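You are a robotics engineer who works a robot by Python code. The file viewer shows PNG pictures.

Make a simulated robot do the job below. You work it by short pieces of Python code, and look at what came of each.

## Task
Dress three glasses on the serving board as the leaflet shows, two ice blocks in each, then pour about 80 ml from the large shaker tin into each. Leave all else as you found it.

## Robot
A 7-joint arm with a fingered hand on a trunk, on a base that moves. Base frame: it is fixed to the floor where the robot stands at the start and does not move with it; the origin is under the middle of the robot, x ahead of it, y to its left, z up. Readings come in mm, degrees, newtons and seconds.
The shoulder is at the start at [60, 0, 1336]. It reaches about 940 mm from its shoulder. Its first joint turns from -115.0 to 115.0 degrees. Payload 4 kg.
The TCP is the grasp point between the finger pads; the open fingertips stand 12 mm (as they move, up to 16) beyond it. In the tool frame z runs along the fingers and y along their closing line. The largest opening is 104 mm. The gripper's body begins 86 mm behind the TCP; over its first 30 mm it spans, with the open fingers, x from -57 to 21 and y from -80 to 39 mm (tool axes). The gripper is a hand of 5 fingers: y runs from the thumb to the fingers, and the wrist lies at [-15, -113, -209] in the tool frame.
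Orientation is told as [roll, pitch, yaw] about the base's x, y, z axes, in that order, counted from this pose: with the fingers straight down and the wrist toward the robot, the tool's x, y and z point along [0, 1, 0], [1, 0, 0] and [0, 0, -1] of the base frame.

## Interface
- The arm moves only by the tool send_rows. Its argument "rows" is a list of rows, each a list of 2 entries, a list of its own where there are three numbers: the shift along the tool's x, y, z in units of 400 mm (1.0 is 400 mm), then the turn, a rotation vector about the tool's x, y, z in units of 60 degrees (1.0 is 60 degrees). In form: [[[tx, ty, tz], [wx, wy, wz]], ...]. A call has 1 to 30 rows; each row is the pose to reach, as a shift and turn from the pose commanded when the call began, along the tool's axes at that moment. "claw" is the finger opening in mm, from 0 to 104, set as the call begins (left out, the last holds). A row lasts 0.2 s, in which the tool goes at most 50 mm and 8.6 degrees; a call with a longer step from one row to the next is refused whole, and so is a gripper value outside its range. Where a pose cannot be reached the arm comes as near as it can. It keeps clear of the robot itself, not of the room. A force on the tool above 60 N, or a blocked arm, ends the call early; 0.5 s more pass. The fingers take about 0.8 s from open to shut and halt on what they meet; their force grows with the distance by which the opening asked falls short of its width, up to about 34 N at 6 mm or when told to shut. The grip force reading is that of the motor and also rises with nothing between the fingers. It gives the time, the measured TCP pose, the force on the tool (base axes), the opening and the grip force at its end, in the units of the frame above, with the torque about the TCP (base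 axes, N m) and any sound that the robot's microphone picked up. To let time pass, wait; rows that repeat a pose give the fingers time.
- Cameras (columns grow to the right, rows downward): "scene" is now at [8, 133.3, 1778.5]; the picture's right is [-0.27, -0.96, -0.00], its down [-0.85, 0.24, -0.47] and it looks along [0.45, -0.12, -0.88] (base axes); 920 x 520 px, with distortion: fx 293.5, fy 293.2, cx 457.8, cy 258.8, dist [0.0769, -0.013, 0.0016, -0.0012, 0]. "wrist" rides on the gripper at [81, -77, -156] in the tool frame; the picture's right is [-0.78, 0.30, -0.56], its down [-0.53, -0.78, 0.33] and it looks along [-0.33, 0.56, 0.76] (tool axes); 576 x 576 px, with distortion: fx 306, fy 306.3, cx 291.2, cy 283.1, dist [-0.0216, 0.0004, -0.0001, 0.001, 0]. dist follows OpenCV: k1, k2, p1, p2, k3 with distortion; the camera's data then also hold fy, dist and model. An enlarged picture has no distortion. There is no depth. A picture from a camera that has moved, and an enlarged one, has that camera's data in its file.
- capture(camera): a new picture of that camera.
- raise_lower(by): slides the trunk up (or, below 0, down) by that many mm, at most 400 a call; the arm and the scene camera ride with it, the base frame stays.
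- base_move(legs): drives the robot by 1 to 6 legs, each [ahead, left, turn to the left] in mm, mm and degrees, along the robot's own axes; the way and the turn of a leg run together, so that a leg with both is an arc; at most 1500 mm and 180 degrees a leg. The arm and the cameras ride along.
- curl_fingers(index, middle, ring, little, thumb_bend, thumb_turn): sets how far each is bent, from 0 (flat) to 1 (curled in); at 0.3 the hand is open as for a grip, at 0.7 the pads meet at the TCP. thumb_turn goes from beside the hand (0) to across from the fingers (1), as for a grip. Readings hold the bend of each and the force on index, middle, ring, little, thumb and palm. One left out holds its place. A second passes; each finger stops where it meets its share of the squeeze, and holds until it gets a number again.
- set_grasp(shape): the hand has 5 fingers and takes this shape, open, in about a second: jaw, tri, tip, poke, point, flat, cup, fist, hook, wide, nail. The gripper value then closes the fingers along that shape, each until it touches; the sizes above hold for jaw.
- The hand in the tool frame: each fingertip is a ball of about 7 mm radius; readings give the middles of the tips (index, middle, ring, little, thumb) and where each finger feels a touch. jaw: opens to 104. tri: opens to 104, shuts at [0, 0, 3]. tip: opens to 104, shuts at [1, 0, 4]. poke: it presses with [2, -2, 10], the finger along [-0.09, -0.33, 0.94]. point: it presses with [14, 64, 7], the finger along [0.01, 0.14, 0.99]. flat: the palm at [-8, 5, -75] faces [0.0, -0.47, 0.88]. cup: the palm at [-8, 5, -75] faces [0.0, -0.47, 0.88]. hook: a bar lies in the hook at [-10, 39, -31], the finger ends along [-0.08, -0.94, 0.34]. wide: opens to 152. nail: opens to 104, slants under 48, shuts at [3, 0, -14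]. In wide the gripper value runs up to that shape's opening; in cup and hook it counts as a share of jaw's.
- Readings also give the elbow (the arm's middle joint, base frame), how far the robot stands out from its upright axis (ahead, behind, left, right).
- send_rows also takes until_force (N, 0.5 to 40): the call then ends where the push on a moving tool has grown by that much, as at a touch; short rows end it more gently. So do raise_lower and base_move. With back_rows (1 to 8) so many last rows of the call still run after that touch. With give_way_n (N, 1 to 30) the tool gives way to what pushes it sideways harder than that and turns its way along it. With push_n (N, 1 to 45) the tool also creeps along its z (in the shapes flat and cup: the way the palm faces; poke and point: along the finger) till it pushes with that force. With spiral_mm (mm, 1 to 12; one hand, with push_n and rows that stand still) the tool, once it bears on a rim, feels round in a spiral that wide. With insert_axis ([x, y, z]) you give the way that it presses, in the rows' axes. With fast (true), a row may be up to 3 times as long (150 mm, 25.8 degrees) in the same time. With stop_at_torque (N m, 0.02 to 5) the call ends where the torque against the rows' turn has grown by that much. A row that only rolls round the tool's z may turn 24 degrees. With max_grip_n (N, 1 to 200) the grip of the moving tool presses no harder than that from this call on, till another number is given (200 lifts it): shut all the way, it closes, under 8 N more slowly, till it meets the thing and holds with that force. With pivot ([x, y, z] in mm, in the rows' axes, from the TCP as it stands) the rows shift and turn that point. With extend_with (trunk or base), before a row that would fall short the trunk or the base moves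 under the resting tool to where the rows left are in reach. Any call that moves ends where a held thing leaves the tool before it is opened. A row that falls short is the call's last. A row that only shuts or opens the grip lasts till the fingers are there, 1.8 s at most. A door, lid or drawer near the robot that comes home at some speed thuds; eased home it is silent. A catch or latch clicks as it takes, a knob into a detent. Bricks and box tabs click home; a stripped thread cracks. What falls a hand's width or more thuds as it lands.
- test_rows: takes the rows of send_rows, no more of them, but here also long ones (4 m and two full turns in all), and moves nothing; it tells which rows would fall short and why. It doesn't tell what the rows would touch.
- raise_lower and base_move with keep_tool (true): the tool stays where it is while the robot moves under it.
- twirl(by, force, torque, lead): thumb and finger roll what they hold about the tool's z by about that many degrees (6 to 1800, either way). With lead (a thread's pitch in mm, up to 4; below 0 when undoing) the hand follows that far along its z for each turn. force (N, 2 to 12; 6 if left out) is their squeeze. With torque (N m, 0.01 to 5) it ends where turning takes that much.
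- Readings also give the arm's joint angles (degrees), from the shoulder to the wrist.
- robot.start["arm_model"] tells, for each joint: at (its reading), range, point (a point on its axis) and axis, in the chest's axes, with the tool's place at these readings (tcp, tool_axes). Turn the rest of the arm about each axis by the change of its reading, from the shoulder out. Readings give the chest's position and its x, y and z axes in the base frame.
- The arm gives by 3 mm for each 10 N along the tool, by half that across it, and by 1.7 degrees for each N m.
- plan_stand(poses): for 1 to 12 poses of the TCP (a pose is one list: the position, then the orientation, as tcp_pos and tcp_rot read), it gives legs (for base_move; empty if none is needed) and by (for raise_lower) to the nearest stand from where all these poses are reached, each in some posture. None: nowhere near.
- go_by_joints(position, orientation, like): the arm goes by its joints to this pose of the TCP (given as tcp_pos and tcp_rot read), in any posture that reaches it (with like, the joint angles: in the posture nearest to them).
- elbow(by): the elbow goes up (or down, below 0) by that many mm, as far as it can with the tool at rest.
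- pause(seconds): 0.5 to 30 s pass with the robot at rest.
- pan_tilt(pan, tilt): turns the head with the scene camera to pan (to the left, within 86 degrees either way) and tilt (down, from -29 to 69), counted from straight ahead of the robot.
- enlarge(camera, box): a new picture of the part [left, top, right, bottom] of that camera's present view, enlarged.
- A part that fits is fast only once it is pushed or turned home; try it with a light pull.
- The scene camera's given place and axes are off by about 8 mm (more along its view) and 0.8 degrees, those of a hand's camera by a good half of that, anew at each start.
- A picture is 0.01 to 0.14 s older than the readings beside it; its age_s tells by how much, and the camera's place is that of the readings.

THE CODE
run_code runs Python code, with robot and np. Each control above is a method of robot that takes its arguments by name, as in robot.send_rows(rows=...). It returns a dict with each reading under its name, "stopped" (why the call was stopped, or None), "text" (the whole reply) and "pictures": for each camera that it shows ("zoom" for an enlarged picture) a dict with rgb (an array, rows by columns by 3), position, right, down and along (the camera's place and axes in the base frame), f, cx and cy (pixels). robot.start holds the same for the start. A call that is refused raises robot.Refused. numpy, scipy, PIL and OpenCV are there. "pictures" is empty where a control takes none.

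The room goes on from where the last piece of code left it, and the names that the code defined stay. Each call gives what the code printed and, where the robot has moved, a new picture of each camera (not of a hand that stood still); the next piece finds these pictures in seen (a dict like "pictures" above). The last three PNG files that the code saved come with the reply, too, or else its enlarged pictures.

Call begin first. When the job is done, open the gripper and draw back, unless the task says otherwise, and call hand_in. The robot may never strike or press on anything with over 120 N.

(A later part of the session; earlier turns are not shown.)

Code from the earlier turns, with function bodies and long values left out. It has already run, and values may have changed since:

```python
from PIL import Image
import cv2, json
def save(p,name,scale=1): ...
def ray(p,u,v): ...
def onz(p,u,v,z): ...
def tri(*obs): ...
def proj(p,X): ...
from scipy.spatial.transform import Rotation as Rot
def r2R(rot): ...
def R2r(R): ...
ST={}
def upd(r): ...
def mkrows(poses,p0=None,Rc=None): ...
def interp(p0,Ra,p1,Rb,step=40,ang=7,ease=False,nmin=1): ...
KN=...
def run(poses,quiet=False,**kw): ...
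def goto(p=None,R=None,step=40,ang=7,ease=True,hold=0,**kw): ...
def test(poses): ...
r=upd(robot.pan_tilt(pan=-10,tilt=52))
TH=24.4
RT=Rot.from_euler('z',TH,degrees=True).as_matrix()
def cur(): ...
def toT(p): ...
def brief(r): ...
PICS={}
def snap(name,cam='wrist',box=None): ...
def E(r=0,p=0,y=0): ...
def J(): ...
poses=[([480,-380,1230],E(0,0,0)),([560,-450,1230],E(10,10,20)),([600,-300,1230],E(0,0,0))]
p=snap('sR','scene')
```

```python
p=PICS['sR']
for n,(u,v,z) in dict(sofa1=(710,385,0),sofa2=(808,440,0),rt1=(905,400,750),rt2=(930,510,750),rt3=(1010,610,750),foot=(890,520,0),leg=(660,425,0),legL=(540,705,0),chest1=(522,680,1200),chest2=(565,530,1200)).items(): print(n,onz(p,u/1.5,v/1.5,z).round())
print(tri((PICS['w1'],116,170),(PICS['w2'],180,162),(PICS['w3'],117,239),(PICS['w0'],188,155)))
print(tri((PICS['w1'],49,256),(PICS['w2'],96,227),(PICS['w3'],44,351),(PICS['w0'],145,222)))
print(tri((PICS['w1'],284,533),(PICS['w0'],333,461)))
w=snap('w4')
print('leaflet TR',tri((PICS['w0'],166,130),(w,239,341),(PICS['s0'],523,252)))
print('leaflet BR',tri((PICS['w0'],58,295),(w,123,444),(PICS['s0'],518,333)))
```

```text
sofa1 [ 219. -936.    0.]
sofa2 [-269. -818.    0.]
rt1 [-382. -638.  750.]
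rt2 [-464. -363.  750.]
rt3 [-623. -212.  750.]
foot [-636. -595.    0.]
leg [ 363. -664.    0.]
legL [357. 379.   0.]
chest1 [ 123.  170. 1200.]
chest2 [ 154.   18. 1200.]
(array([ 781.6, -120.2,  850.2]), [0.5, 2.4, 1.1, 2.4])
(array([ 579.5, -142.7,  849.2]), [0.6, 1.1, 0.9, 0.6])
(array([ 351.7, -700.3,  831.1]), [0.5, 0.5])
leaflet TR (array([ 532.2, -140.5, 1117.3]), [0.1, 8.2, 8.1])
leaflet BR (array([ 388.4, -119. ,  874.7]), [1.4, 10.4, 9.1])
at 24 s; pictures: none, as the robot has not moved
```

```python
upd(robot.pan_tilt(pan=-10,tilt=52))
poses=[([420,-20,1230],E(0,0,0)),([380,60,1200],E(0,-15,20)),([400,-120,1200],E(15,0,45)),([450,-200,1220],E(0,10,80)),([520,60,1230],E(-10,5,40)),([560,200,1230],E(0,10,20)),([600,260,1230],E(0,0,40)),([480,200,1250],E(-15,-10,0)),([420,120,1250],E(15,-10,10))]
for i,(p,R) in enumerate(poses):
    t=test([(np.array(p),R)]).split('\n')[0]
    if not t.startswith('every'): print(i,t); continue
    goto(p,R); J(); upd(robot.pause(seconds=0.5)); snap(f'c{i}')
def mont(names,fn,cols=3,sc=1):
    ims=[PICS[n]['rgb'] for n in names if n in PICS]
    h=max(i.shape[0] for i in ims);w=max(i.shape[1] for i in ims)
    rows=(len(ims)+cols-1)//cols
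    M=np.zeros((rows*h,cols*w,3),np.uint8)
    for k,i in enumerate(ims): M[k//cols*h:k//cols*h+i.shape[0],k%cols*w:k%cols*w+i.shape[1]]=i
    im=Image.fromarray(M)
    if sc!=1: im=im.resize((int(im.width*sc),int(im.height*sc)),Image.LANCZOS)
    im.save(fn)
mont([f'c{i}' for i in range(9)],'a.png')
```

```text
pos [ 421.   -17.2 1230.2] rot [ 0.1  0.3 -0. ] F [0.1 0.8 1. ] w 103.7 ff 0.2 stop None 
joints [-11.1, 0.4, -18.9, 134.5, -150.2, -9.9, 144.4] elbow [  64.   -1. 1688.] trunk [-916.0, 74.0]
pos [ 380.3   58.5 1201.5] rot [  0.2 -15.   19.7] F [-0.4 -0.9  0. ] w 103.7 ff 0.0 stop None 
joints [-12.7, 2.6, -17.3, 151.0, -42.3, -30.0, 23.3] elbow [  76.    3. 1685.] trunk [-916.0, 74.0]
pos [ 404.3 -120.3 1199.5] rot [14.9 -0.1 44.9] F [-0.3  0.1  0. ] w 103.7 ff 0.0 stop None 
joints [13.1, 29.8, -31.7, 109.8, -123.4, -72.5, 64.5] elbow [ 229.  -38. 1642.] trunk [-916.0, 74.0]
pos [ 445.8 -201.5 1220.4] rot [ 0.3 10.1 80.4] F [-0.1  0.4 -0.3] w 103.7 ff 0.0 stop None 
joints [14.7, 34.3, -29.0, 91.3, -140.7, -78.0, 43.0] elbow [ 251.  -47. 1624.] trunk [-916.0, 74.0]
pos [ 520.6   62.2 1230.5] rot [-10.3   4.8  40.1] F [-0.4  0.6 -0.4] w 103.7 ff 0.1 stop None 
joints [-26.3, 18.9, -27.6, 112.5, -129.0, -27.5, 97.1] elbow [ 161.   50. 1666.] trunk [-916.0, 74.0]
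pos [ 558.4  198.6 1229.2] rot [-0.2 10.1 19.8] F [0.1 0.4 0. ] w 103.7 ff 0.0 stop None 
joints [-52.5, 35.4, -44.9, 94.6, -137.2, -37.2, 149.3] elbow [ 183.  163. 1622.] trunk [-916.0, 74.0]
pos [ 601.8  259.2 1229.6] rot [-0.4  0.  40. ] F [ 1.6  0.9 -0.3] w 103.7 ff 0.1 stop None 
joints [-40.1, 37.0, -28.1, 87.9, -124.2, -32.7, 120.5] elbow [ 219.  137. 1615.] trunk [-916.0, 74.0]
pos [ 479.6  201.  1249.7] rot [-14.7  -9.8   0. ] F [0.2 0.2 0.3] w 103.7 ff 0.0 stop None 
joints [-102.4, 61.0, -90.4, 115.7, -124.4, -29.8, 170.7] elbow [  -5.  298. 1505.] trunk [-916.0, 74.0]
pos [ 419.1  119.  1252.2] rot [ 14.6 -10.1  10. ] F [ 0.7 -0.6 -0.3] w 103.7 ff 0.0 stop None 
joints [-98.7, 14.3, -97.6, 139.0, -75.4, -28.8, 87.4] elbow [  48.   84. 1677.] trunk [-916.0, 74.0]
at 52 s; pictures: scene, wrist, a.png
```

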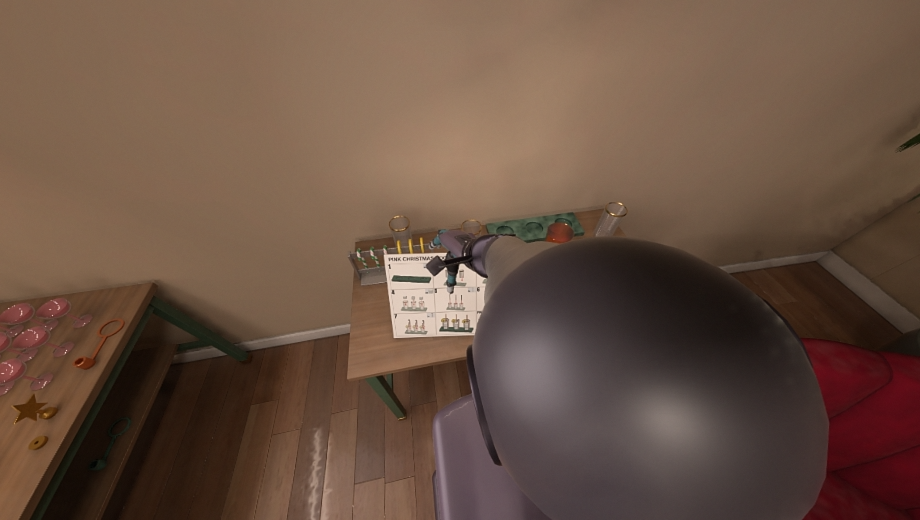

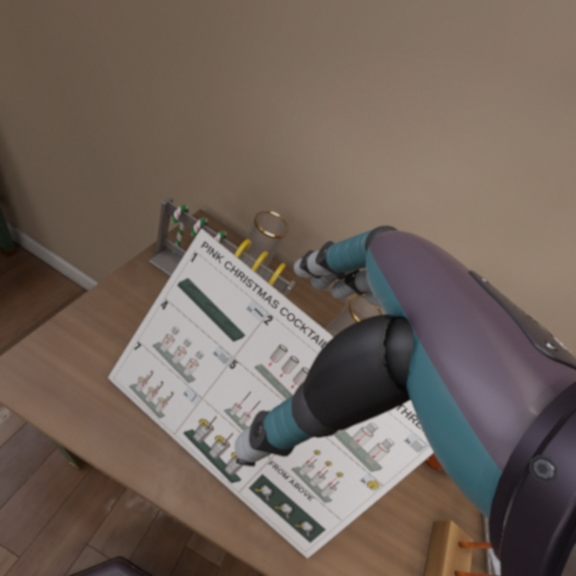

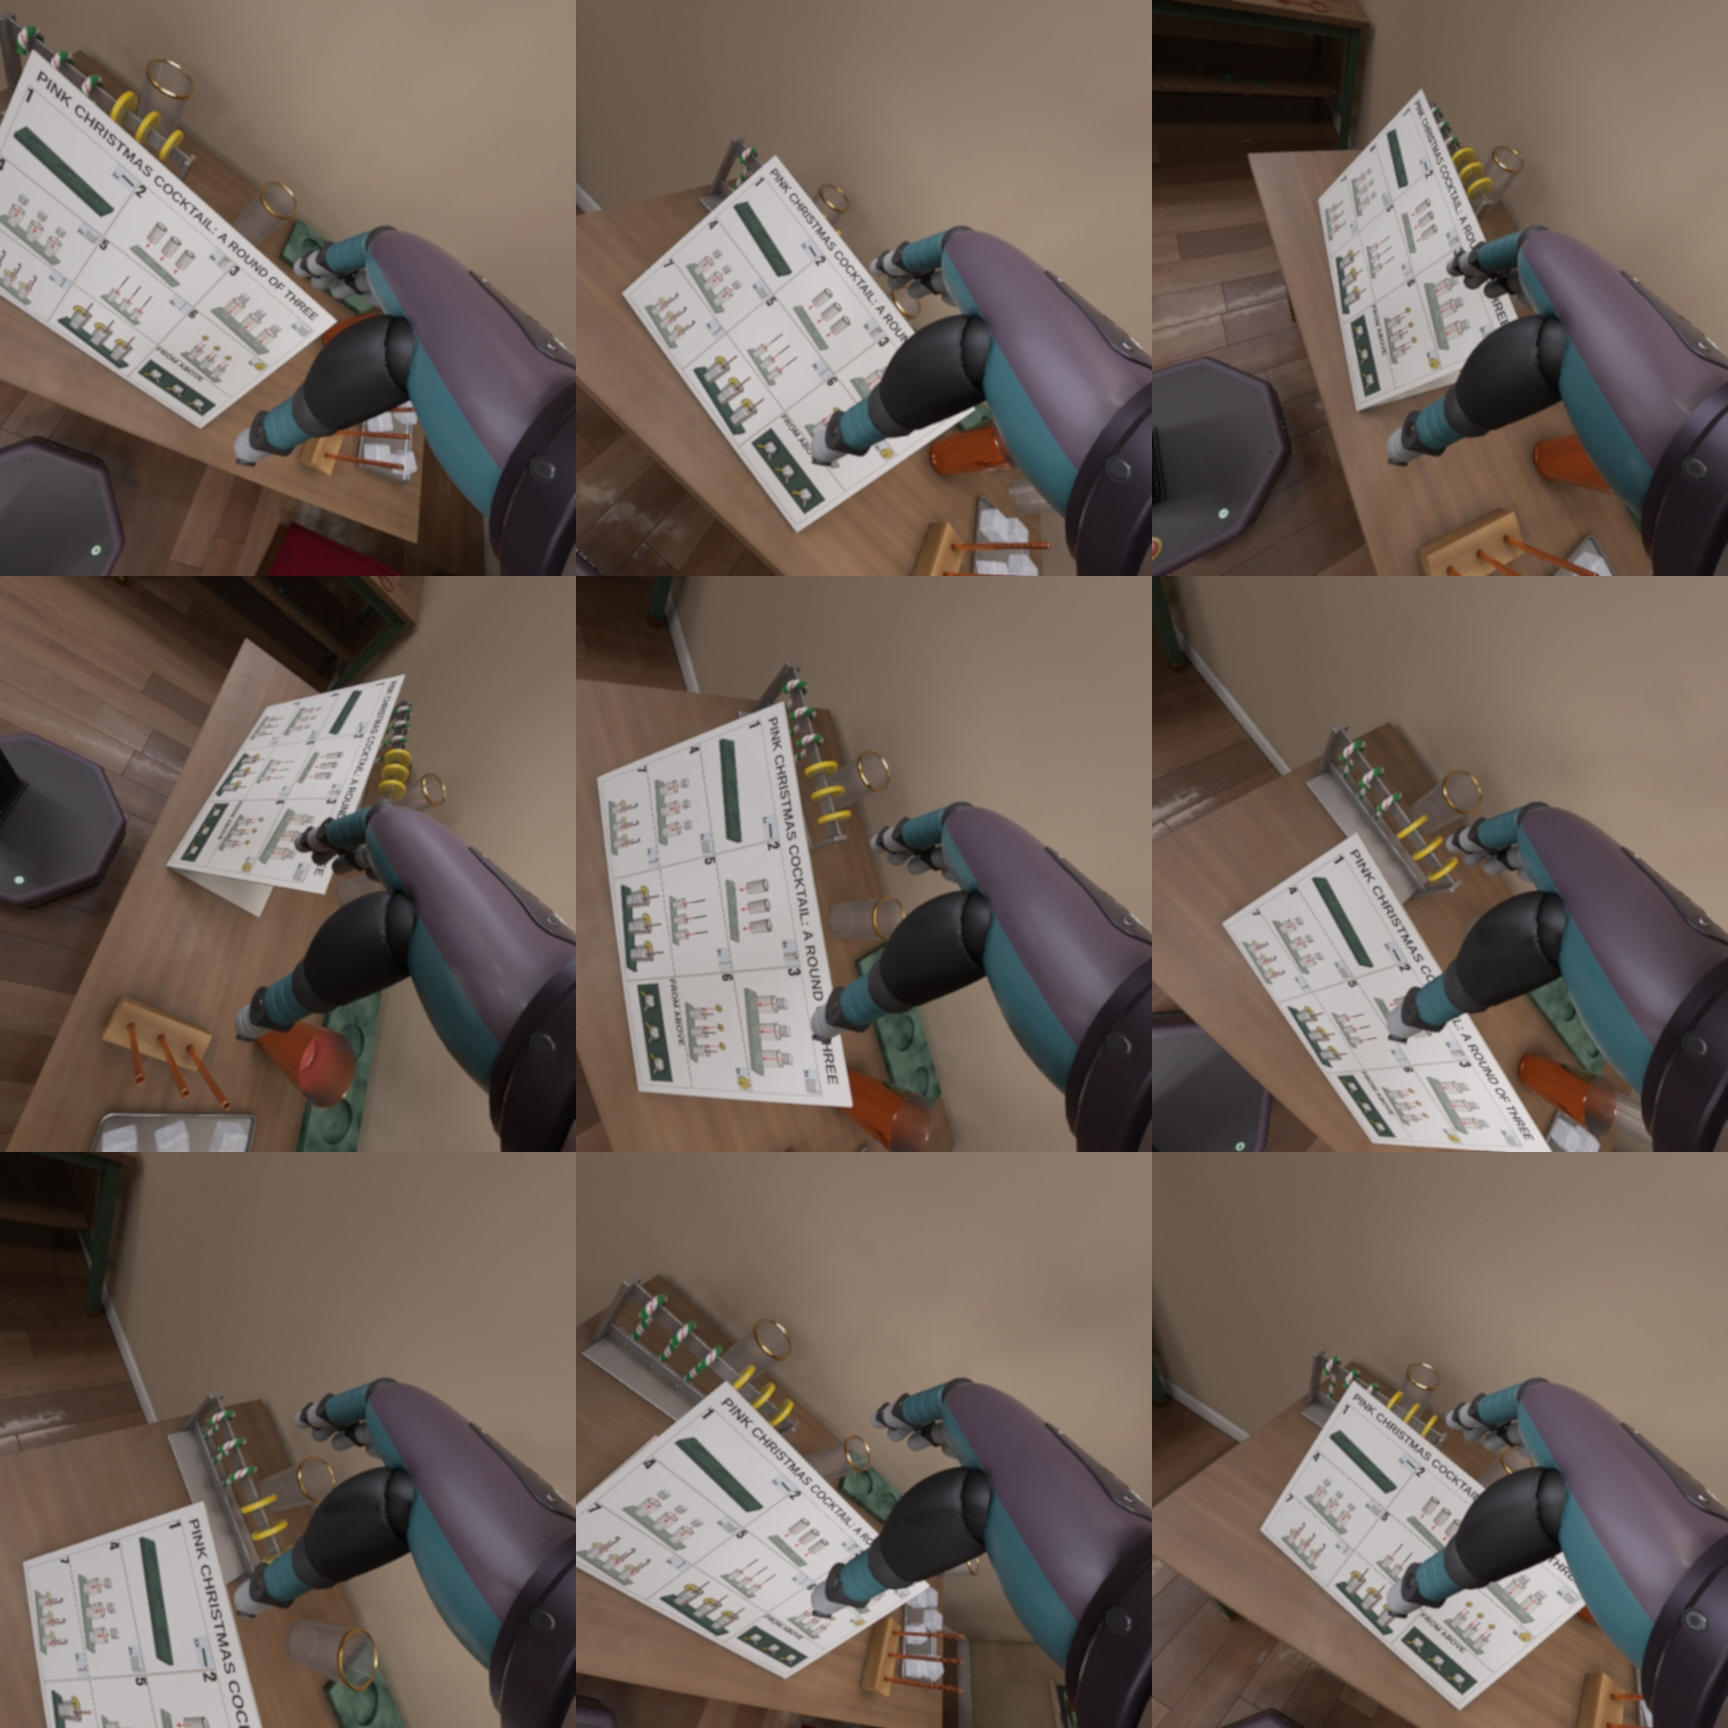

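```python
P=PICS
TL=tri((P['c0'],33,50),(P['c1'],776-576,155),(P['c2'],1421-1152,89),(P['c3'],404,674-576),(P['c4'],785-576,701-576),(P['c8'],1354-1152,1381-1152))
BL=tri((P['c1'],622-576,293),(P['c3'],266,708-576),(P['c4'],597-576,778-576),(P['c5'],1222-1152,924-576),(P['c8'],1261-1152,1530-1152))
BR=tri((P['c0'],200,428),(P['c1'],798-576,532),(P['c2'],1358-1152,410),(P['c3'],167,865-576),(P['c4'],639-576,1091-576),(P['c8'],1460-1152,1709-1152))
TR=tri((P['c0'],337,321),(P['c4'],852-576,1106-576),(P['c3'],325,894-576),(P['w4'],239,341),(P['w0'],166,130))
print(TL,BL,BR,TR,sep='\n')
for n in ['c0','c3','c6']:
    p=P[n]; t,R=p['tcp']; print(R.T@(p['position']-t), R.T@p['right'],R.T@p['along'])
p=P['c0'];t,R=p['tcp']
print(proj(p,[t+R@np.array(f) for f in p['st']['fingertips']]))
save(snap('z',box=[220,230,400,480]),'a.png')
```

```text
(array([ 600.1,  279. , 1104.3]), [2.1, 0.4, 1.5, 0.6, 1.9, 2.0])
(array([448.6, 301.2, 841.4]), [1.7, 2.1, 0.7, 2.0, 0.7])
(array([ 388.8, -115.9,  842.8]), [2.5, 1.4, 0.3, 1.3, 1.5, 0.3])
(array([ 539.2, -137.9, 1106.1]), [0.9, 2.0, 2.6, 2.5, 3.0])
[  81.08657496  -78.02928725 -155.85229447] [-0.77646072  0.29482651 -0.55700734] [-0.33467821  0.55609726  0.76071577]
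[  81.50483764  -76.01149441 -155.56279812] [-0.77642022  0.29726536 -0.55565108] [-0.33335348  0.55469991  0.76232969]
[  81.06426986  -78.67558041 -156.2072892 ] [-0.77649978  0.29685503 -0.55577534] [-0.33312471  0.55524582  0.76211445]
[[305.45967826 266.0010086 ]
 [321.65092897 277.86354457]
 [340.24685636 287.67179342]
 [374.10187809 293.10636597]
 [255.97264136 439.81863974]]
at 52 s; pictures: a.png
```

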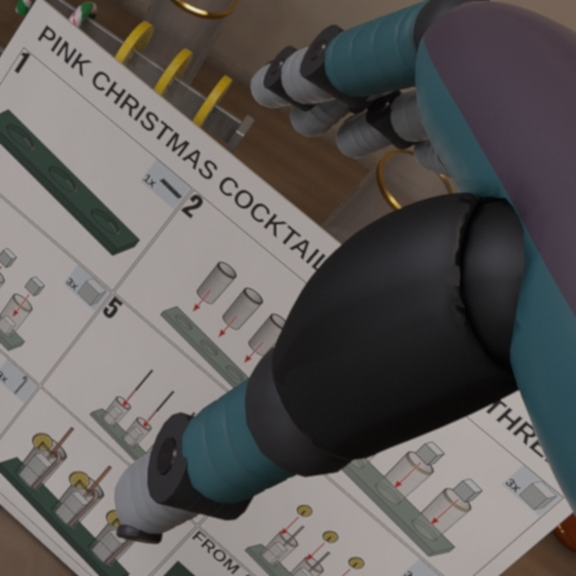

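```python
from scipy.optimize import least_squares
tl,bl,br,tr=[x[0] for x in (TL,BL,BR,TR)]
ex=((tr-tl)+(br-bl))/2; Wd=np.linalg.norm(ex); ex/=Wd
ey=((bl-tl)+(br-tr))/2; ey-=ex*(ex@ey); Hd=np.linalg.norm(ey); ey/=Hd
o=(tl+bl+br+tr)/4-ex*Wd/2-ey*Hd/2
print(Wd,Hd)
sc=2
gx,gy=np.meshgrid(np.arange(-10*sc,int(Wd+10)*sc)/sc,np.arange(-10*sc,int(Hd+10)*sc)/sc)
G=o+gx[...,None]*ex+gy[...,None]*ey
handmask=np.zeros((576,576),np.uint8)
cv2.fillPoly(handmask,[np.array([[285,265],[320,235],[385,218],[470,255],[576,340],[576,576],[485,576],[485,510],[430,470],[400,415],[300,455],[235,475],[225,440],[290,385],[320,330],[360,310],[305,295]])],255)
def rect(p):
    uv=proj(p,G.reshape(-1,3)).reshape(G.shape[0],G.shape[1],2).astype(np.float32)
    im=cv2.remap(p['rgb'],uv[...,0],uv[...,1],cv2.INTER_CUBIC)
    m=cv2.remap(255-handmask if p['cam']=='wrist' else np.full(p['rgb'].shape[:2],255,np.uint8),uv[...,0],uv[...,1],cv2.INTER_NEAREST)
    return cv2.cvtColor(im,cv2.COLOR_RGB2GRAY),m,uv
names=[f'c{i}' for i in range(9)]+['w4','w0']
RE={n:rect(P[n]) for n in names}
ref=RE['c4'][0]; rm=RE['c4'][1]
pts=cv2.goodFeaturesToTrack(cv2.GaussianBlur(ref,(0,0),2),150,0.02,25,mask=cv2.erode(rm,np.ones((61,61),np.uint8)),blockSize=15)[:,0].astype(int)
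pts=[q for q in pts if 45<q[0]<ref.shape[1]-45 and 45<q[1]<ref.shape[0]-45]
obs=[]
h=22;sr=14
for n in names:
    im,m,uv=RE[n];c=0
    for k,(x,y) in enumerate(pts):
        if m[y-h-sr:y+h+sr+1,x-h-sr:x+h+sr+1].min()==0: continue
        res=cv2.matchTemplate(im[y-h-sr:y+h+sr+1,x-h-sr:x+h+sr+1],ref[y-h:y+h+1,x-h:x+h+1],cv2.TM_CCOEFF_NORMED)
        _,mx,_,(i,j)=cv2.minMaxLoc(res)
        if mx<0.85 or not(0<i<2*sr and 0<j<2*sr): continue
        dx=0.5*(res[j,i-1]-res[j,i+1])/(res[j,i-1]-2*mx+res[j,i+1]);dy=0.5*(res[j-1,i]-res[j+1,i])/(res[j-1,i]-2*mx+res[j+1,i])
        X=o+((x+i-sr+dx)/sc-10)*ex+((y+j-sr+dy)/sc-10)*ey
        obs.append((n,k,proj(P[n],X)[0]));c+=1
    print(n,c,end='; ')
X0=np.array([o+(x/sc-10)*ex+(y/sc-10)*ey for x,y in pts])
def camR(p):
    M=np.stack([p['right'],p['down'],p['along']],1); U,_,V=np.linalg.svd(M); return U@V
def corr(p,x,base=None):
    q=dict(p); Rc=camR(p) if base is None else base[1]; t=p['position'] if base is None else base[0]
    Rn=Rc@Rot.from_rotvec(x[3:6],degrees=True).as_matrix()
    q['position']=t+Rc@x[:3]; q['right'],q['down'],q['along']=Rn.T
    return q
CT=np.mean([P[n]['tcp'][1].T@(P[n]['position']-P[n]['tcp'][0]) for n in names],0)
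CR=Rot.from_matrix([P[n]['tcp'][1].T@camR(P[n]) for n in names]).mean().as_matrix()
def solve(mode):
    def f(x):
        X=X0+x[6+6*len(names):].reshape(-1,3); out=[]
        for a,n in enumerate(names):
            e=x[6+6*a:12+6*a]; p=P[n]
            base=None if mode==0 else (p['tcp'][0]+p['tcp'][1]@CT,p['tcp'][1]@CR)
            q=corr(p,x[:6]+e,base)
            ks=[k for nn,k,_ in obs if nn==n]
            if ks: out.append(((proj(q,X[ks])-np.array([u for nn,k,u in obs if nn==n]))/0.25).ravel())
            out.append(e/np.array([.7,.7,.7,.12,.12,.12]))
        out.append(x[6+6*len(names):]/20); out.append(x[:6]/np.array([5,5,5,.6,.6,.6]))
        return np.concatenate(out)
    s=least_squares(f,np.zeros(6+6*len(names)+X0.size),loss='soft_l1',max_nfev=25)
    C=np.linalg.inv(s.jac.T@s.jac)
    print('\nmode',mode,'cost',s.cost,'x',s.x[:6].round(2),'sd',np.sqrt(np.diag(C)[:6]).round(2)); print(s.x[6:6+6*len(names)].reshape(-1,6).round(2))
    return s
s0=solve(0); s1=solve(1)
```

```text
421.34746053583854 304.12885287387934
c0 128; c1 95; c2 121; c3 119; c4 137; c5 118; c6 43; c7 101; c8 87; w4 90; w0 35; 
mode 0 cost 49.218591603283336 x [-0.18  0.01  3.98  0.02  0.12 -0.4 ] sd [0.73 0.73 1.14 0.08 0.09 0.08]
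[[-0.03  0.56  0.04 -0.02 -0.   -0.09]
 [ 0.42  0.37  0.09  0.07 -0.03  0.02]
 [ 0.76  0.1   0.14  0.02  0.11  0.  ]
 [-0.23 -0.13 -0.1   0.02  0.05  0.02]
 [-0.54 -0.2   0.32 -0.02 -0.1   0.  ]
 [ 0.43  0.16 -0.16 -0.   -0.01 -0.01]
 [-0.48 -0.51  0.62  0.01 -0.02  0.04]
 [ 0.26  0.02 -0.2  -0.06  0.07 -0.01]
 [-0.21 -0.04 -0.17  0.01  0.02 -0.02]
 [ 0.03 -0.53 -0.1   0.02  0.04  0.  ]
 [-0.26  0.15 -0.26 -0.04 -0.19  0.01]]

mode 1 cost 55.874677249869194 x [ 1.18 -0.63  4.6   0.01  0.05 -0.35] sd [0.78 0.72 1.13 0.08 0.09 0.08]
[[-0.1   0.11  0.01 -0.01  0.02 -0.04]
 [-0.06  0.55  0.14  0.04  0.06 -0.02]
 [-0.35  0.68 -1.26  0.04 -0.11 -0.11]
 [-0.13 -0.45  0.68  0.05 -0.01  0.03]
 [-0.11 -0.08  0.48  0.16 -0.   -0.04]
 [-0.14 -1.2   0.39 -0.07  0.08  0.05]
 [-0.05  0.08 -0.06  0.01 -0.07  0.06]
 [ 1.06  0.12 -1.5  -0.15  0.03  0.03]
 [-0.1   0.34  0.66 -0.08 -0.01  0.05]
 [ 0.54 -0.51 -0.38 -0.03 -0.06 -0.01]
 [ 0.   -0.08 -0.15  0.04  0.05 -0.03]]
at 52 s; pictures: none, as the robot has not moved
```

```python
XC=np.array([0.3,-0.2,4.2,0.02,0.1,-0.38])
def fixcam(p):
    if p['cam']!='wrist' or p.get('fixed'): return p
    a=corr(p,s0.x[:6]); t,R=p['tcp']; b=corr(p,s1.x[:6],(t+R@CT,R@CR))
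    if np.linalg.norm(a['position']-b['position'])>6: print('cam mismatch',a['position']-b['position']); b=a
    q=dict(p); q['position']=(a['position']+b['position'])/2
    Rm=Rot.from_matrix([camR(a),camR(b)]).mean().as_matrix(); q['right'],q['down'],q['along']=Rm.T; q['fixed']=True
    return q
for n in list(P): P[n]=fixcam(P[n])
def snap(name,cam='wrist',box=None):
    if box is None: p=robot.capture(camera=cam)['pictures'][cam]
    else: p=robot.enlarge(camera=cam,box=[int(round(b)) for b in box])['pictures']['zoom']
    p=toT(p); p['cam']=cam; p['tcp']=cur(); p['st']=dict(ST); p=fixcam(p); PICS[name]=p
    return p
p=P['z'];t,R=p['tcp']; print(proj(p,[t+R@np.array(f) for f in p['st']['fingertips']]).round())
goto([480,-150,1250],E(0,0,10)); J()
def base(): 
    x,y,h=ST['robot x, y, heading']; return (RT.T@np.array([x,y,0]))[:2].round(1),round(h-TH,2)
def drive(u,v,h=0,**kw):
    (bu,bv),bh=base(); d=Rot.from_euler('z',-bh,degrees=True).apply([u-bu,v-bv,0])
    r=upd(robot.base_move(legs=[[float(d[0]),float(d[1]),float(h-bh)]],**kw)); brief(r); print('base',base()); return r
drive(0,-200); drive(140,-200); J()
```

```text
[[276.  81.]
 [314. 109.]
 [357. 132.]
 [436. 145.]
 [156. 491.]]
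pos [ 479.9 -150.7 1248.8] rot [ 0.4  0.  10. ] F [0.3 0.2 0.5] w 103.7 ff 0.1 stop None 
joints [-25.4, 31.9, -70.7, 113.9, -101.0, -56.1, 84.2] elbow [ 226.   81. 1636.] trunk [-916.0, 74.0]
pos [ 479.4 -354.9 1248. ] rot [ 0.3  0.2 10.1] F [-0.5 -0.3  0.2] w 103.7 ff 0.1 stop None 
base (array([  -4. , -202.4]), 0.2)
pos [ 624.5 -357.7 1246.7] rot [0.3 0.2 9.8] F [0.3 0.4 0.4] w 103.7 ff 0.1 stop None 
base (array([ 144.8, -203.8]), -0.2)
joints [-25.4, 32.1, -70.6, 113.8, -101.0, -56.0, 84.3] elbow [ 372. -125. 1633.] trunk [-916.0, 74.0]
at 59 s; pictures: scene, wrist
```

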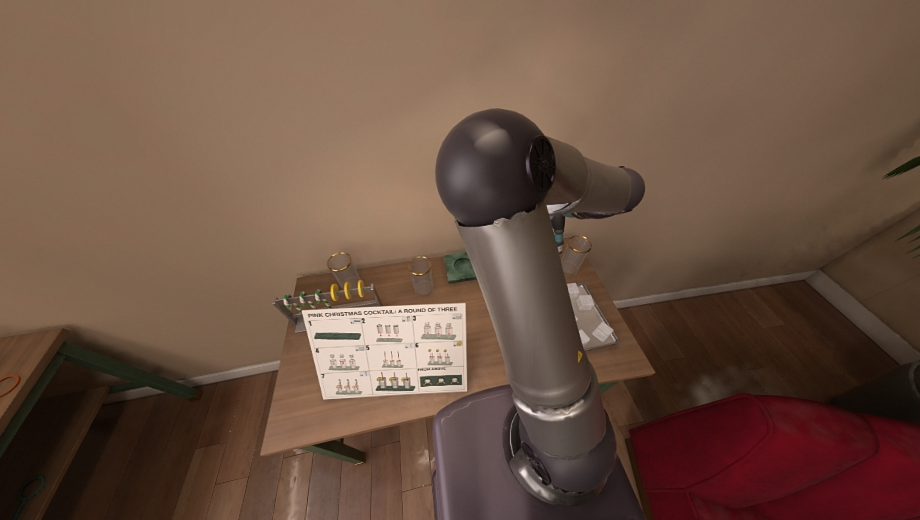

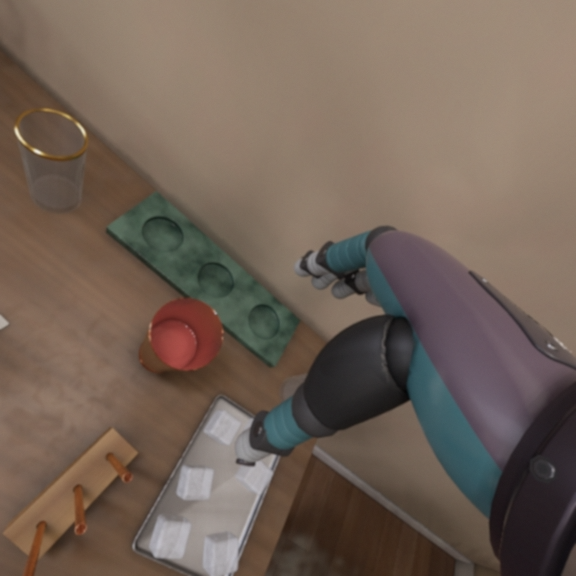

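```python
def look(name,X,half=60,cam='wrist'):
    """zoom on 3D point X with about +-half mm"""
    p=snap('_tmp',cam); uv=proj(p,X)[0]; d=np.linalg.norm(np.array(X)-p['position']); hp=half/d*p['f']
    H,W=p['rgb'].shape[:2]
    hp=max(hp,20); hx=hp*W/H
    u=np.clip(uv[0],hx,W-hx); v=np.clip(uv[1],hp,H-hp)
    return snap(name,cam,[u-hx,v-hp,u+hx,v+hp])
snap('b0')
print(tri((P['w1'],116,170),(P['w2'],180,162),(P['w3'],117,239),(P['w0'],188,155)), tri((P['w1'],116,170),(P['w2'],180,162),(P['w3'],117,239),(P['b0'],106,229)))
goto([700,-380,1150],E(0,0,10)); J(); upd(robot.pause(seconds=.5)); look('b1',[830,-300,850],230)
goto([740,-230,1150],E(0,0,10)); J(); upd(robot.pause(seconds=.5)); snap('b2f'); look('b2',[830,-200,850],200);look('g2a',[785,-20,930],90)
goto([740,-480,1150],E(0,0,20)); J(); upd(robot.pause(seconds=.5)); snap('b3f'); look('b3',[830,-300,850],230)
mont(['b1','b2','b3','g2a'],'a.png',2)
```

```text
(array([ 782.6, -121.7,  845.4]), [0.9, 2.7, 0.1, 1.8]) (array([ 780.8, -122.6,  849.2]), [1.6, 1.9, 0.1, 0.4])
pos [ 700.1 -380.1 1150.1] rot [ 0.3 -0.1  9.8] F [-0.2 -0.2 -0.2] w 103.7 ff 0.1 stop None 
joints [-11.1, 50.3, -54.8, 102.2, -84.5, -54.7, 77.9] elbow [ 468. -153. 1562.] trunk [-916.0, 74.0]
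pos [ 738.3 -228.8 1150.1] rot [-0.2  0.3 10.2] F [ 0.1 -0.8  0.5] w 103.7 ff 0.1 stop None 
joints [-31.4, 47.8, -52.7, 104.6, -83.4, -40.2, 90.8] elbow [ 425.  -71. 1572.] trunk [-916.0, 74.0]
pos [ 739.4 -480.  1149.3] rot [-0.   0.1 19.7] F [-1.   0.3  0. ] w 103.7 ff 0.1 stop None 
joints [6.6, 60.7, -52.6, 78.7, -89.6, -67.9, 77.2] elbow [ 509. -242. 1508.] trunk [-916.0, 74.0]
at 68 s; pictures: scene, wrist, a.png
```

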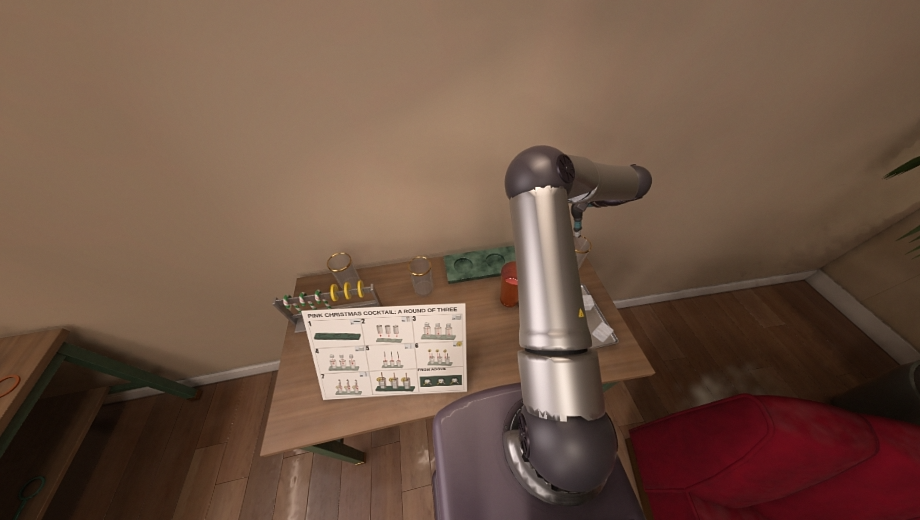

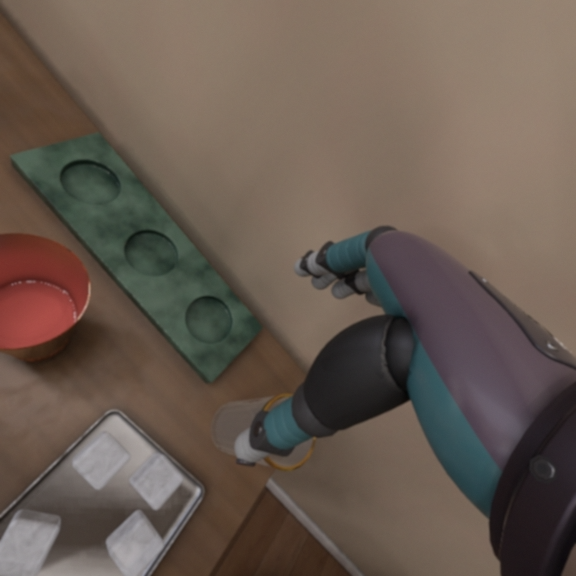

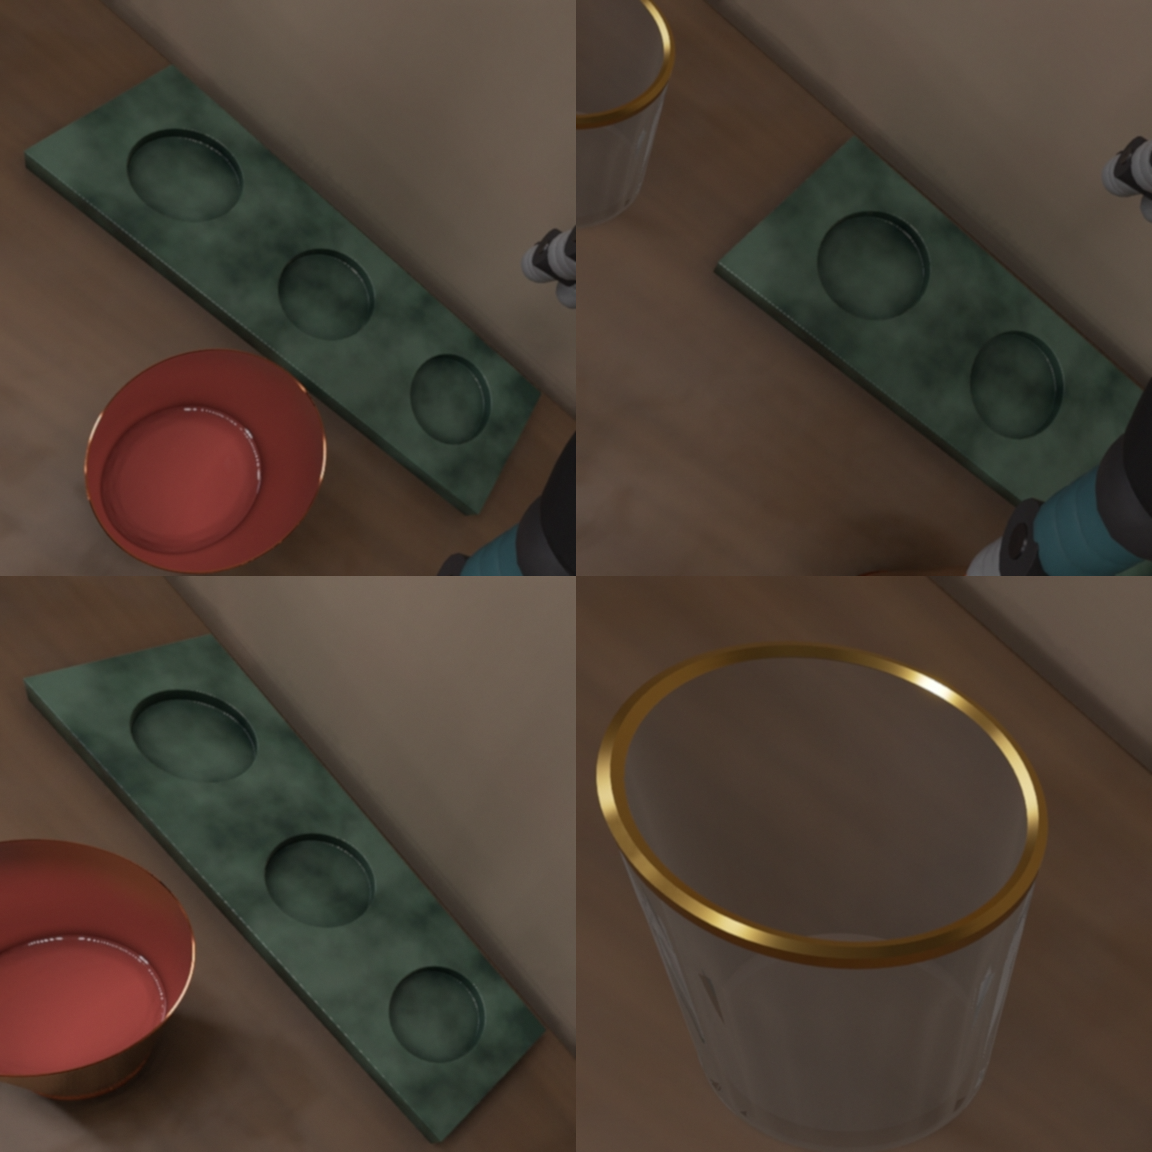

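```python
def rays(p,uv):
    uv=np.array(uv,float).reshape(-1,1,2); f=p['f']; fy=p.get('fy',f)
    K=np.array([[f,0,p['cx']],[0,fy,p['cy']],[0,0,1]])
    d=np.array(p['dist']) if p.get('dist') is not None else np.zeros(5)
    xy=cv2.undistortPointsIter(uv,K,d,None,None,(3,50,1e-9))[:,0]
    return xy[:,:1]*p['right']+xy[:,1:]*p['down']+p['along']
def onzs(p,uv,z):
    D=rays(p,uv); return p['position']+D*((z-p['position'][2])/D[:,2:3])
def fitcirc(obs,x0,fz=None,fr=None):
    def f(x):
        z=x[2] if fz is None else fz; r=x[3] if fr is None else fr
        return np.concatenate([np.linalg.norm(onzs(p,uv,z)[:,:2]-x[:2],axis=1)-r for p,uv in obs]+[[1e-4*(x[2]-x0[2]),1e-4*(x[3]-x0[3])]])
    s=least_squares(f,np.array(x0,float),loss='soft_l1'); x=s.x.copy()
    if fz is not None:x[2]=fz
    if fr is not None:x[3]=fr
    return x.round(1),round(float(np.sqrt(np.mean(f(s.x)**2))),2)
b1,b2,b3=P['b1'],P['b2'],P['b3']
print('FLtop',tri((b1,25,153),(b2,715-576,263),(b3,26,680-576)))
print('BLtop',tri((b1,171,64),(b2,855-576,136),(b3,213,633-576)))
print('FRtop',tri((b1,477,511),(b3,441,1142-576)))
print('BRtop',tri((b1,541,394),(b3,547,1027-576)))
print('FLbot',tri((b1,26,166),(b2,714-576,272),(b3,27,696-576)))
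o2=np.array([576,0]);o3=np.array([0,576])
R1=fitcirc([(b1,[(127,170),(177,128),(243,182),(195,221),(145,137),(225,146)]),(b2,np.array([(818,264),(871,211),(930,266),(876,320)])-o2),(b3,np.array([(130,728),(180,689),(257,745),(207,783)])-o3)],[830,-200,860,33]);print(R1)
R2=fitcirc([(b1,[(279,290),(322,249),(375,299),(331,340)]),(b2,np.array([(970,382),(1014,331),(1063,386),(1018,439)])-o2),(b3,np.array([(265,875),(313,833),(375,886),(326,927)])-o3)],[830,-320,860,33]);print(R2)
R3=fitcirc([(b1,[(411,395),(447,354),(490,402),(454,444)]),(b3,np.array([(389,1013),(435,966),(484,1016),(438,1062)])-o3)],[830,-440,860,33]);print(R3)
def gold(p,C,tol=12):
    hsv=cv2.cvtColor(p['rgb'],cv2.COLOR_RGB2HSV).astype(int)
    m=(hsv[...,0]>=14)&(hsv[...,0]<=32)&(hsv[...,1]>125)&(hsv[...,2]>70)
    v,u=np.nonzero(m); uv=np.stack([u,v],1)
    if len(uv)==0: return uv
    X=onzs(p,uv,C[2]); d=np.linalg.norm(X[:,:2]-np.array(C[:2]),axis=1)
    k=np.abs(d-C[3])<tol
    return uv[k]
print(tri((P['b0'],51,134),(P['w3'],55,151),(P['w2'],139,67),(P['g2a'],245,226),(P['w4'],211,213)))
```

```text
FLtop (array([ 780.4, -122.1,  854.4]), [0.6, 0.8, 1.0])
BLtop (array([ 904. , -123.4,  858.9]), [2.2, 0.9, 1.5])
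FRtop (array([ 784.7, -527.1,  842.2]), [1.4, 1.4])
BRtop (array([ 906.2, -523.7,  854.3]), [1.4, 1.4])
FLbot (array([ 778.5, -124.3,  842.6]), [0.8, 0.3, 0.5])
(array([ 841.6, -192.9,  859.2,   37.6]), 0.73)
(array([ 841.8, -323.3,  858.1,   37.5]), 0.35)
(array([ 843.7, -453.9,  852.9,   37.6]), 0.31)
(array([772.7, -27.3, 985.9]), [0.1, 0.1, 1.0, 0.8, 0.1])
at 68 s; pictures: none, as the robot has not moved
```

```python
def fitrim(names,C,fz=None,fr=None):
    C=np.array(C,float)
    for tol in (14,8,6):
        obs=[(P[n],gold(P[n],C,tol)) for n in names]
        obs=[(p,uv[np.random.RandomState(0).choice(len(uv),min(len(uv),200),replace=False)]) for p,uv in obs if len(uv)>20]
        C,e=fitcirc(obs,C,fz,fr)
    return C,e,len(obs)
print(fitrim(['b0','w3','w2','w1','g2a','w4','b2f','c6'],[772.7,-27.3,986,38]))
g=P['g2a']; o4=np.array([576,576])
print('outer',fitcirc([(g,np.array([(596,775),(640,690),(795,644),(950,680),(1048,815),(1010,900)])-o4)],[772,-27,986,38],fz=986))
print('inner top',fitcirc([(g,np.array([(612,775),(700,896),(860,941),(1027,815)])-o4)],[772,-27,986,38],fz=986))
print('bottom',fitcirc([(g,np.array([(712,1092),(760,1135),(850,1151),(940,1130),(985,1080)])-o4)],[772,-27,840,33],fz=840))
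print('g1',fitrim(['c0','c1','c2','c3','c4','c5','c6','c7','c8','w4'],[840,230,986,38]))
print('tin rim',fitcirc([(b1,[(85,470),(130,378),(220,349),(300,383),(326,450),(290,532),(190,572)]),(b3,np.array([(40,839),(130,860),(195,945),(160,1022),(60,1070)])-o3),(P['b0'],[(149,335),(186,298),(223,333),(186,370)]),(P['w2'],[(190,235),(222,208),(257,238),(226,268)])],[680,-340,1010,45]))
print('liquid',fitcirc([(b1,[(102,480),(130,425),(195,405),(250,435),(262,475),(230,533),(165,553)]),(b3,np.array([(60,936),(130,955),(166,1010),(0,951)])-o3),(P['b0'],[(149,342),(172,319),(197,343)])],[680,-340,950,40]))
```

```text
(array([775. , -27.6, 986.6,  38.2]), 2.18, 8)
outer (array([776.3, -28. , 986. ,  39.2]), 0.59)
inner top (array([775.9, -26.9, 986. ,  36.3]), 0.18)
bottom (array([775.4, -28.1, 840. ,  36.8]), 0.36)
g1 (array([842.8, 239.1, 984.3,  37.5]), 1.79, 10)
tin rim (array([ 672.7, -330.6, 1008.2,   46.5]), 0.6)
liquid (array([ 672.2, -331.1,  923.3,   37.9]), 2.09)
at 68 s; pictures: none, as the robot has not moved
```

```python
def crop(n,box,s=4):
    im=Image.fromarray(P[n]['rgb']).crop(box); return np.array(im.resize((im.width*s,im.height*s),Image.BICUBIC))
M=np.hstack([crop('b3f',(250,456,370,576)),crop('w2',(340,410,460,530)),crop('w0',(380,380,500,500)),crop('w4',(360,400,480,520))])
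Image.fromarray(M).save('a.png')
r=upd(robot.set_grasp(shape='tri')); print(r['text'])
save(look('g3a',[790,-615,930],90),'b.png')
```

```text
t: 68.8
tcp_pos: [871.7, -130.2, 1148.3]
tcp_rot: [0.0, 0.1, 44.1]
ft_force: [0.5, -0.1, -0.4]
wrist_torque: [0.0, -0.02, -0.01]
gripper_width: 101.9
finger_force: 0.1
shape: tri
bend: [0.31, 0.3, 0.92, 0.92, 0.3, 0.97]
finger forces: [0.0, 0.1, 0.0, 0.1, 0.0, 0.0]
fingertips: [[9.2, 57.8, 3.0], [-9.2, 58.7, 4.8], [-25.8, -8.9, -49.7], [-36.7, -8.7, -55.5], [-1.0, -58.8, 1.7]]
joint angles: [6.6, 60.8, -52.5, 78.7, -89.6, -67.9, 77.2]
elbow: [559.8, -8.9, 1508.0]
trunk travel left (down, up): [-916.0, 74.0]
robot x, y, heading: [216.3, -125.7, 24.2]
stands out: [675.0, 276.0, 276.0, 372.0]
chest position: [217.1, -124.2, 1336.9]
chest axes: [[0.9139, 0.406, -0.0019], [-0.406, 0.9139, 0.0002], [0.0018, 0.0006, 1.0]]
head pan, tilt: [-10.0, 52.1]
at 69 s; pictures: scene, wrist, a.png, b.png
```

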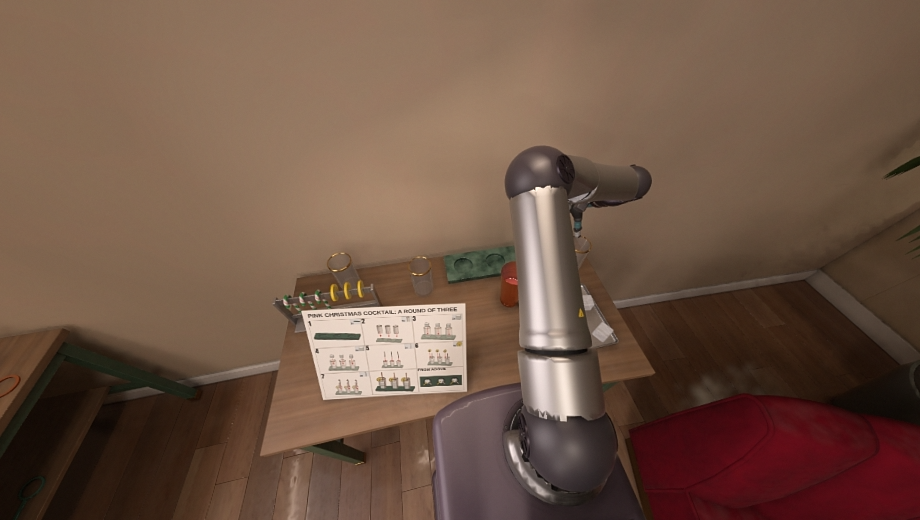

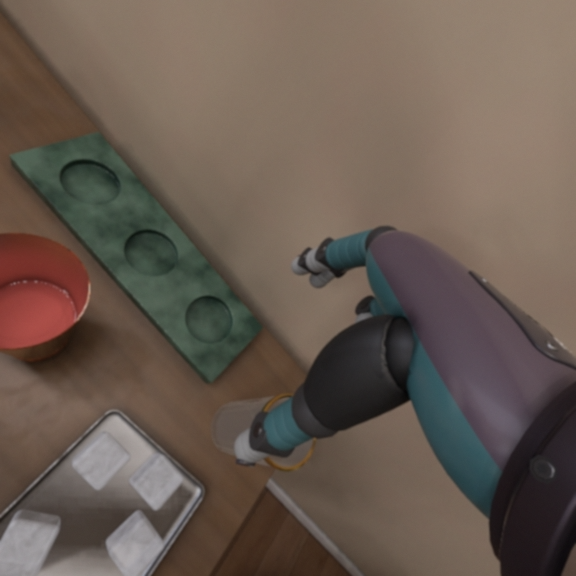

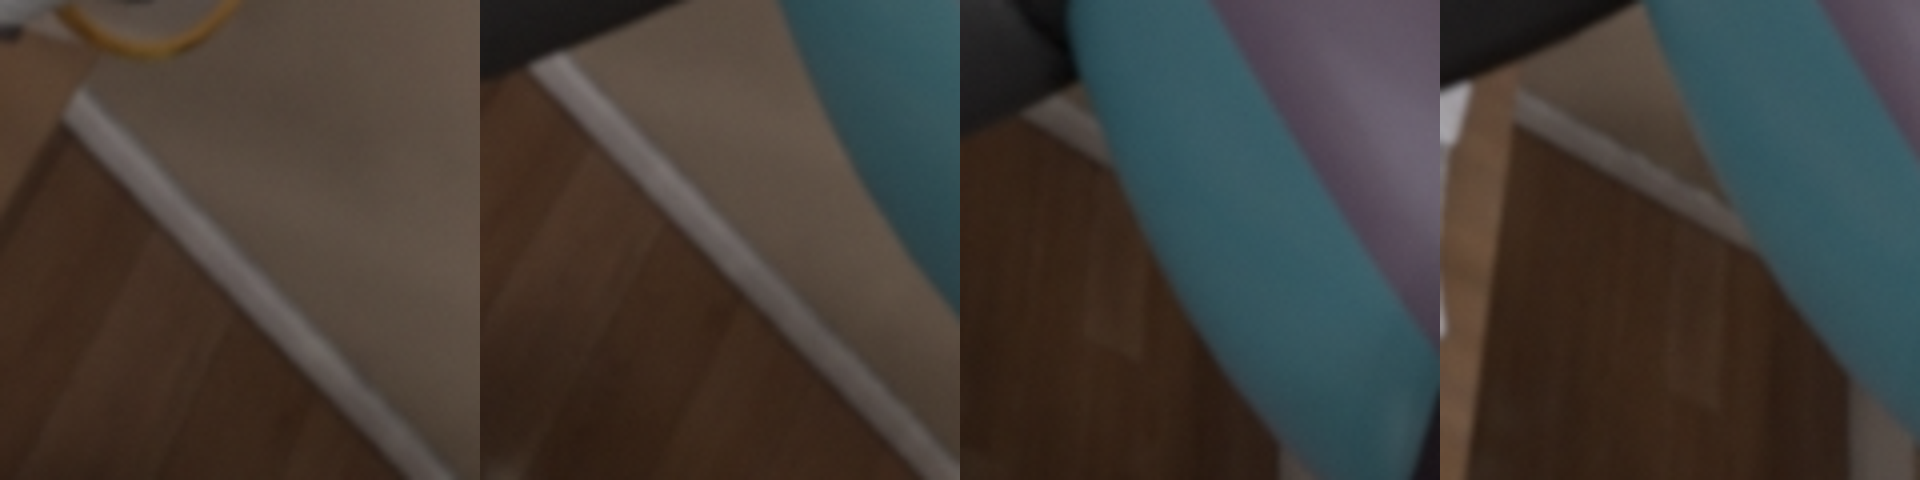

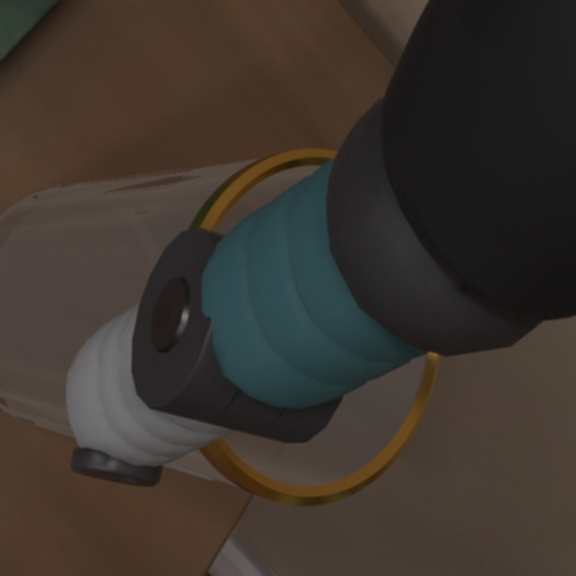

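```python
for z in (0,80,100):
  print(z)
  if z==0:
    print(onzs(P['b3f'],[(250+66/4,456+121/4),(250+412/4,456+479/4)],z).round(), onzs(P['w2'],[(340+50/4,410+68/4),(340+445/4,410+479/4)],z).round(),onzs(P['w4'],[(360+78/4,400+124/4),(360+310/4,400+252/4)],z).round())
  else:
    print(onzs(P['b3f'],[(250+84/4,456+88/4),(250+462/4,456+479/4)],z).round(), onzs(P['w2'],[(340+80/4,410+52/4),(340+479/4,410+452/4)],z).round(),onzs(P['w4'],[(360+80/4,400+88/4),(360+290/4,400+206/4)],z).round())
print('table back edge',onzs(P['g2a'],[(930-576,0),(575,210)],840).round(),onzs(P['g3a'],[(335,0),(392,65)],840).round())
print('g3',fitrim(['g3a','b3f'],[800,-620,985,38],fz=985))
r=upd(robot.set_grasp(shape='jaw'))
goto([700,-560,1150],E(0,0,20)); upd(robot.pause(seconds=.5)); save(look('g3b',[800,-620,920],100),'a.png')
print('g3',fitrim(['g3a','g3b'],[800,-620,985,38]))
for y in (0,45,90):
    for X in ([776,-28,960],[842,-193,965],[842,-323,965],[842,-453,965],[800,-620,960]):
        print(y,X,test([(np.array(X,float),E(0,0,y))]).split('\n')[0][:150])
```

```text
0
[[  925. -1180.     0.]
 [  927. -1786.     0.]] [[  926. -1213.     0.]
 [  927. -1968.     0.]] [[  924. -1623.     0.]
 [  925. -2244.     0.]]
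80
[[  940. -1132.    80.]
 [  945. -1768.    80.]] [[  941. -1188.    80.]
 [  957. -1910.    80.]] [[  946. -1528.    80.]
 [  949. -2061.    80.]]
100
[[  936. -1120.   100.]
 [  940. -1746.   100.]] [[  934. -1176.   100.]
 [  950. -1888.   100.]] [[  938. -1506.   100.]
 [  941. -2031.   100.]]
table back edge [[917.  83. 840.]
 [912. -16. 840.]] [[ 917. -609.  840.]
 [ 917. -645.  840.]]
g3 (array([ 768.1, -598.6,  985. ,   38.1]), 1.35, 2)
pos [ 700.3 -561.4 1151.9] rot [-0.1 -0.4 20.3] F [-1.   0.1  0.9] w 104.0 ff 0.0 stop None 
g3 (array([ 767.2, -597.1,  987.5,   37.6]), 1.3, 2)
0 [776, -28, 960] every row is in reach
0 [842, -193, 965] every row is in reach
0 [842, -323, 965] every row is in reach
0 [842, -453, 965] every row is in reach
0 [800, -620, 960] every row is in reach
45 [776, -28, 960] every row is in reach
45 [842, -193, 965] every row is in reach
45 [842, -323, 965] every row is in reach
45 [842, -453, 965] every row is in reach
45 [800, -620, 960] would fall short: row 1 (row 1: joint 4 at its end (1 is at the shoulder); short by 52.0 mm and 6.0 degrees; no clear posture reaches the last pose fr
90 [776, -28, 960] every row is in reach
90 [842, -193, 965] every row is in reach
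90 [842, -323, 965] would fall short: row 1 (row 1: joint 4 at its end (1 is at the shoulder); short by 13.0 mm and 3.0 degrees; the last pose is in reach with the trunk 
90 [842, -453, 965] would fall short: row 1 (row 1: joint 4 at its end (1 is at the shoulder); short by 74.0 mm and 20.0 degrees; no clear posture reaches the last pose f
90 [800, -620, 960] would fall short: row 1 (row 1: joint 4 at its end (1 is at the shoulder); short by 108.0 mm and 34.0 degrees; no clear posture reaches the last pose
at 72 s; pictures: scene, wrist, a.png
```

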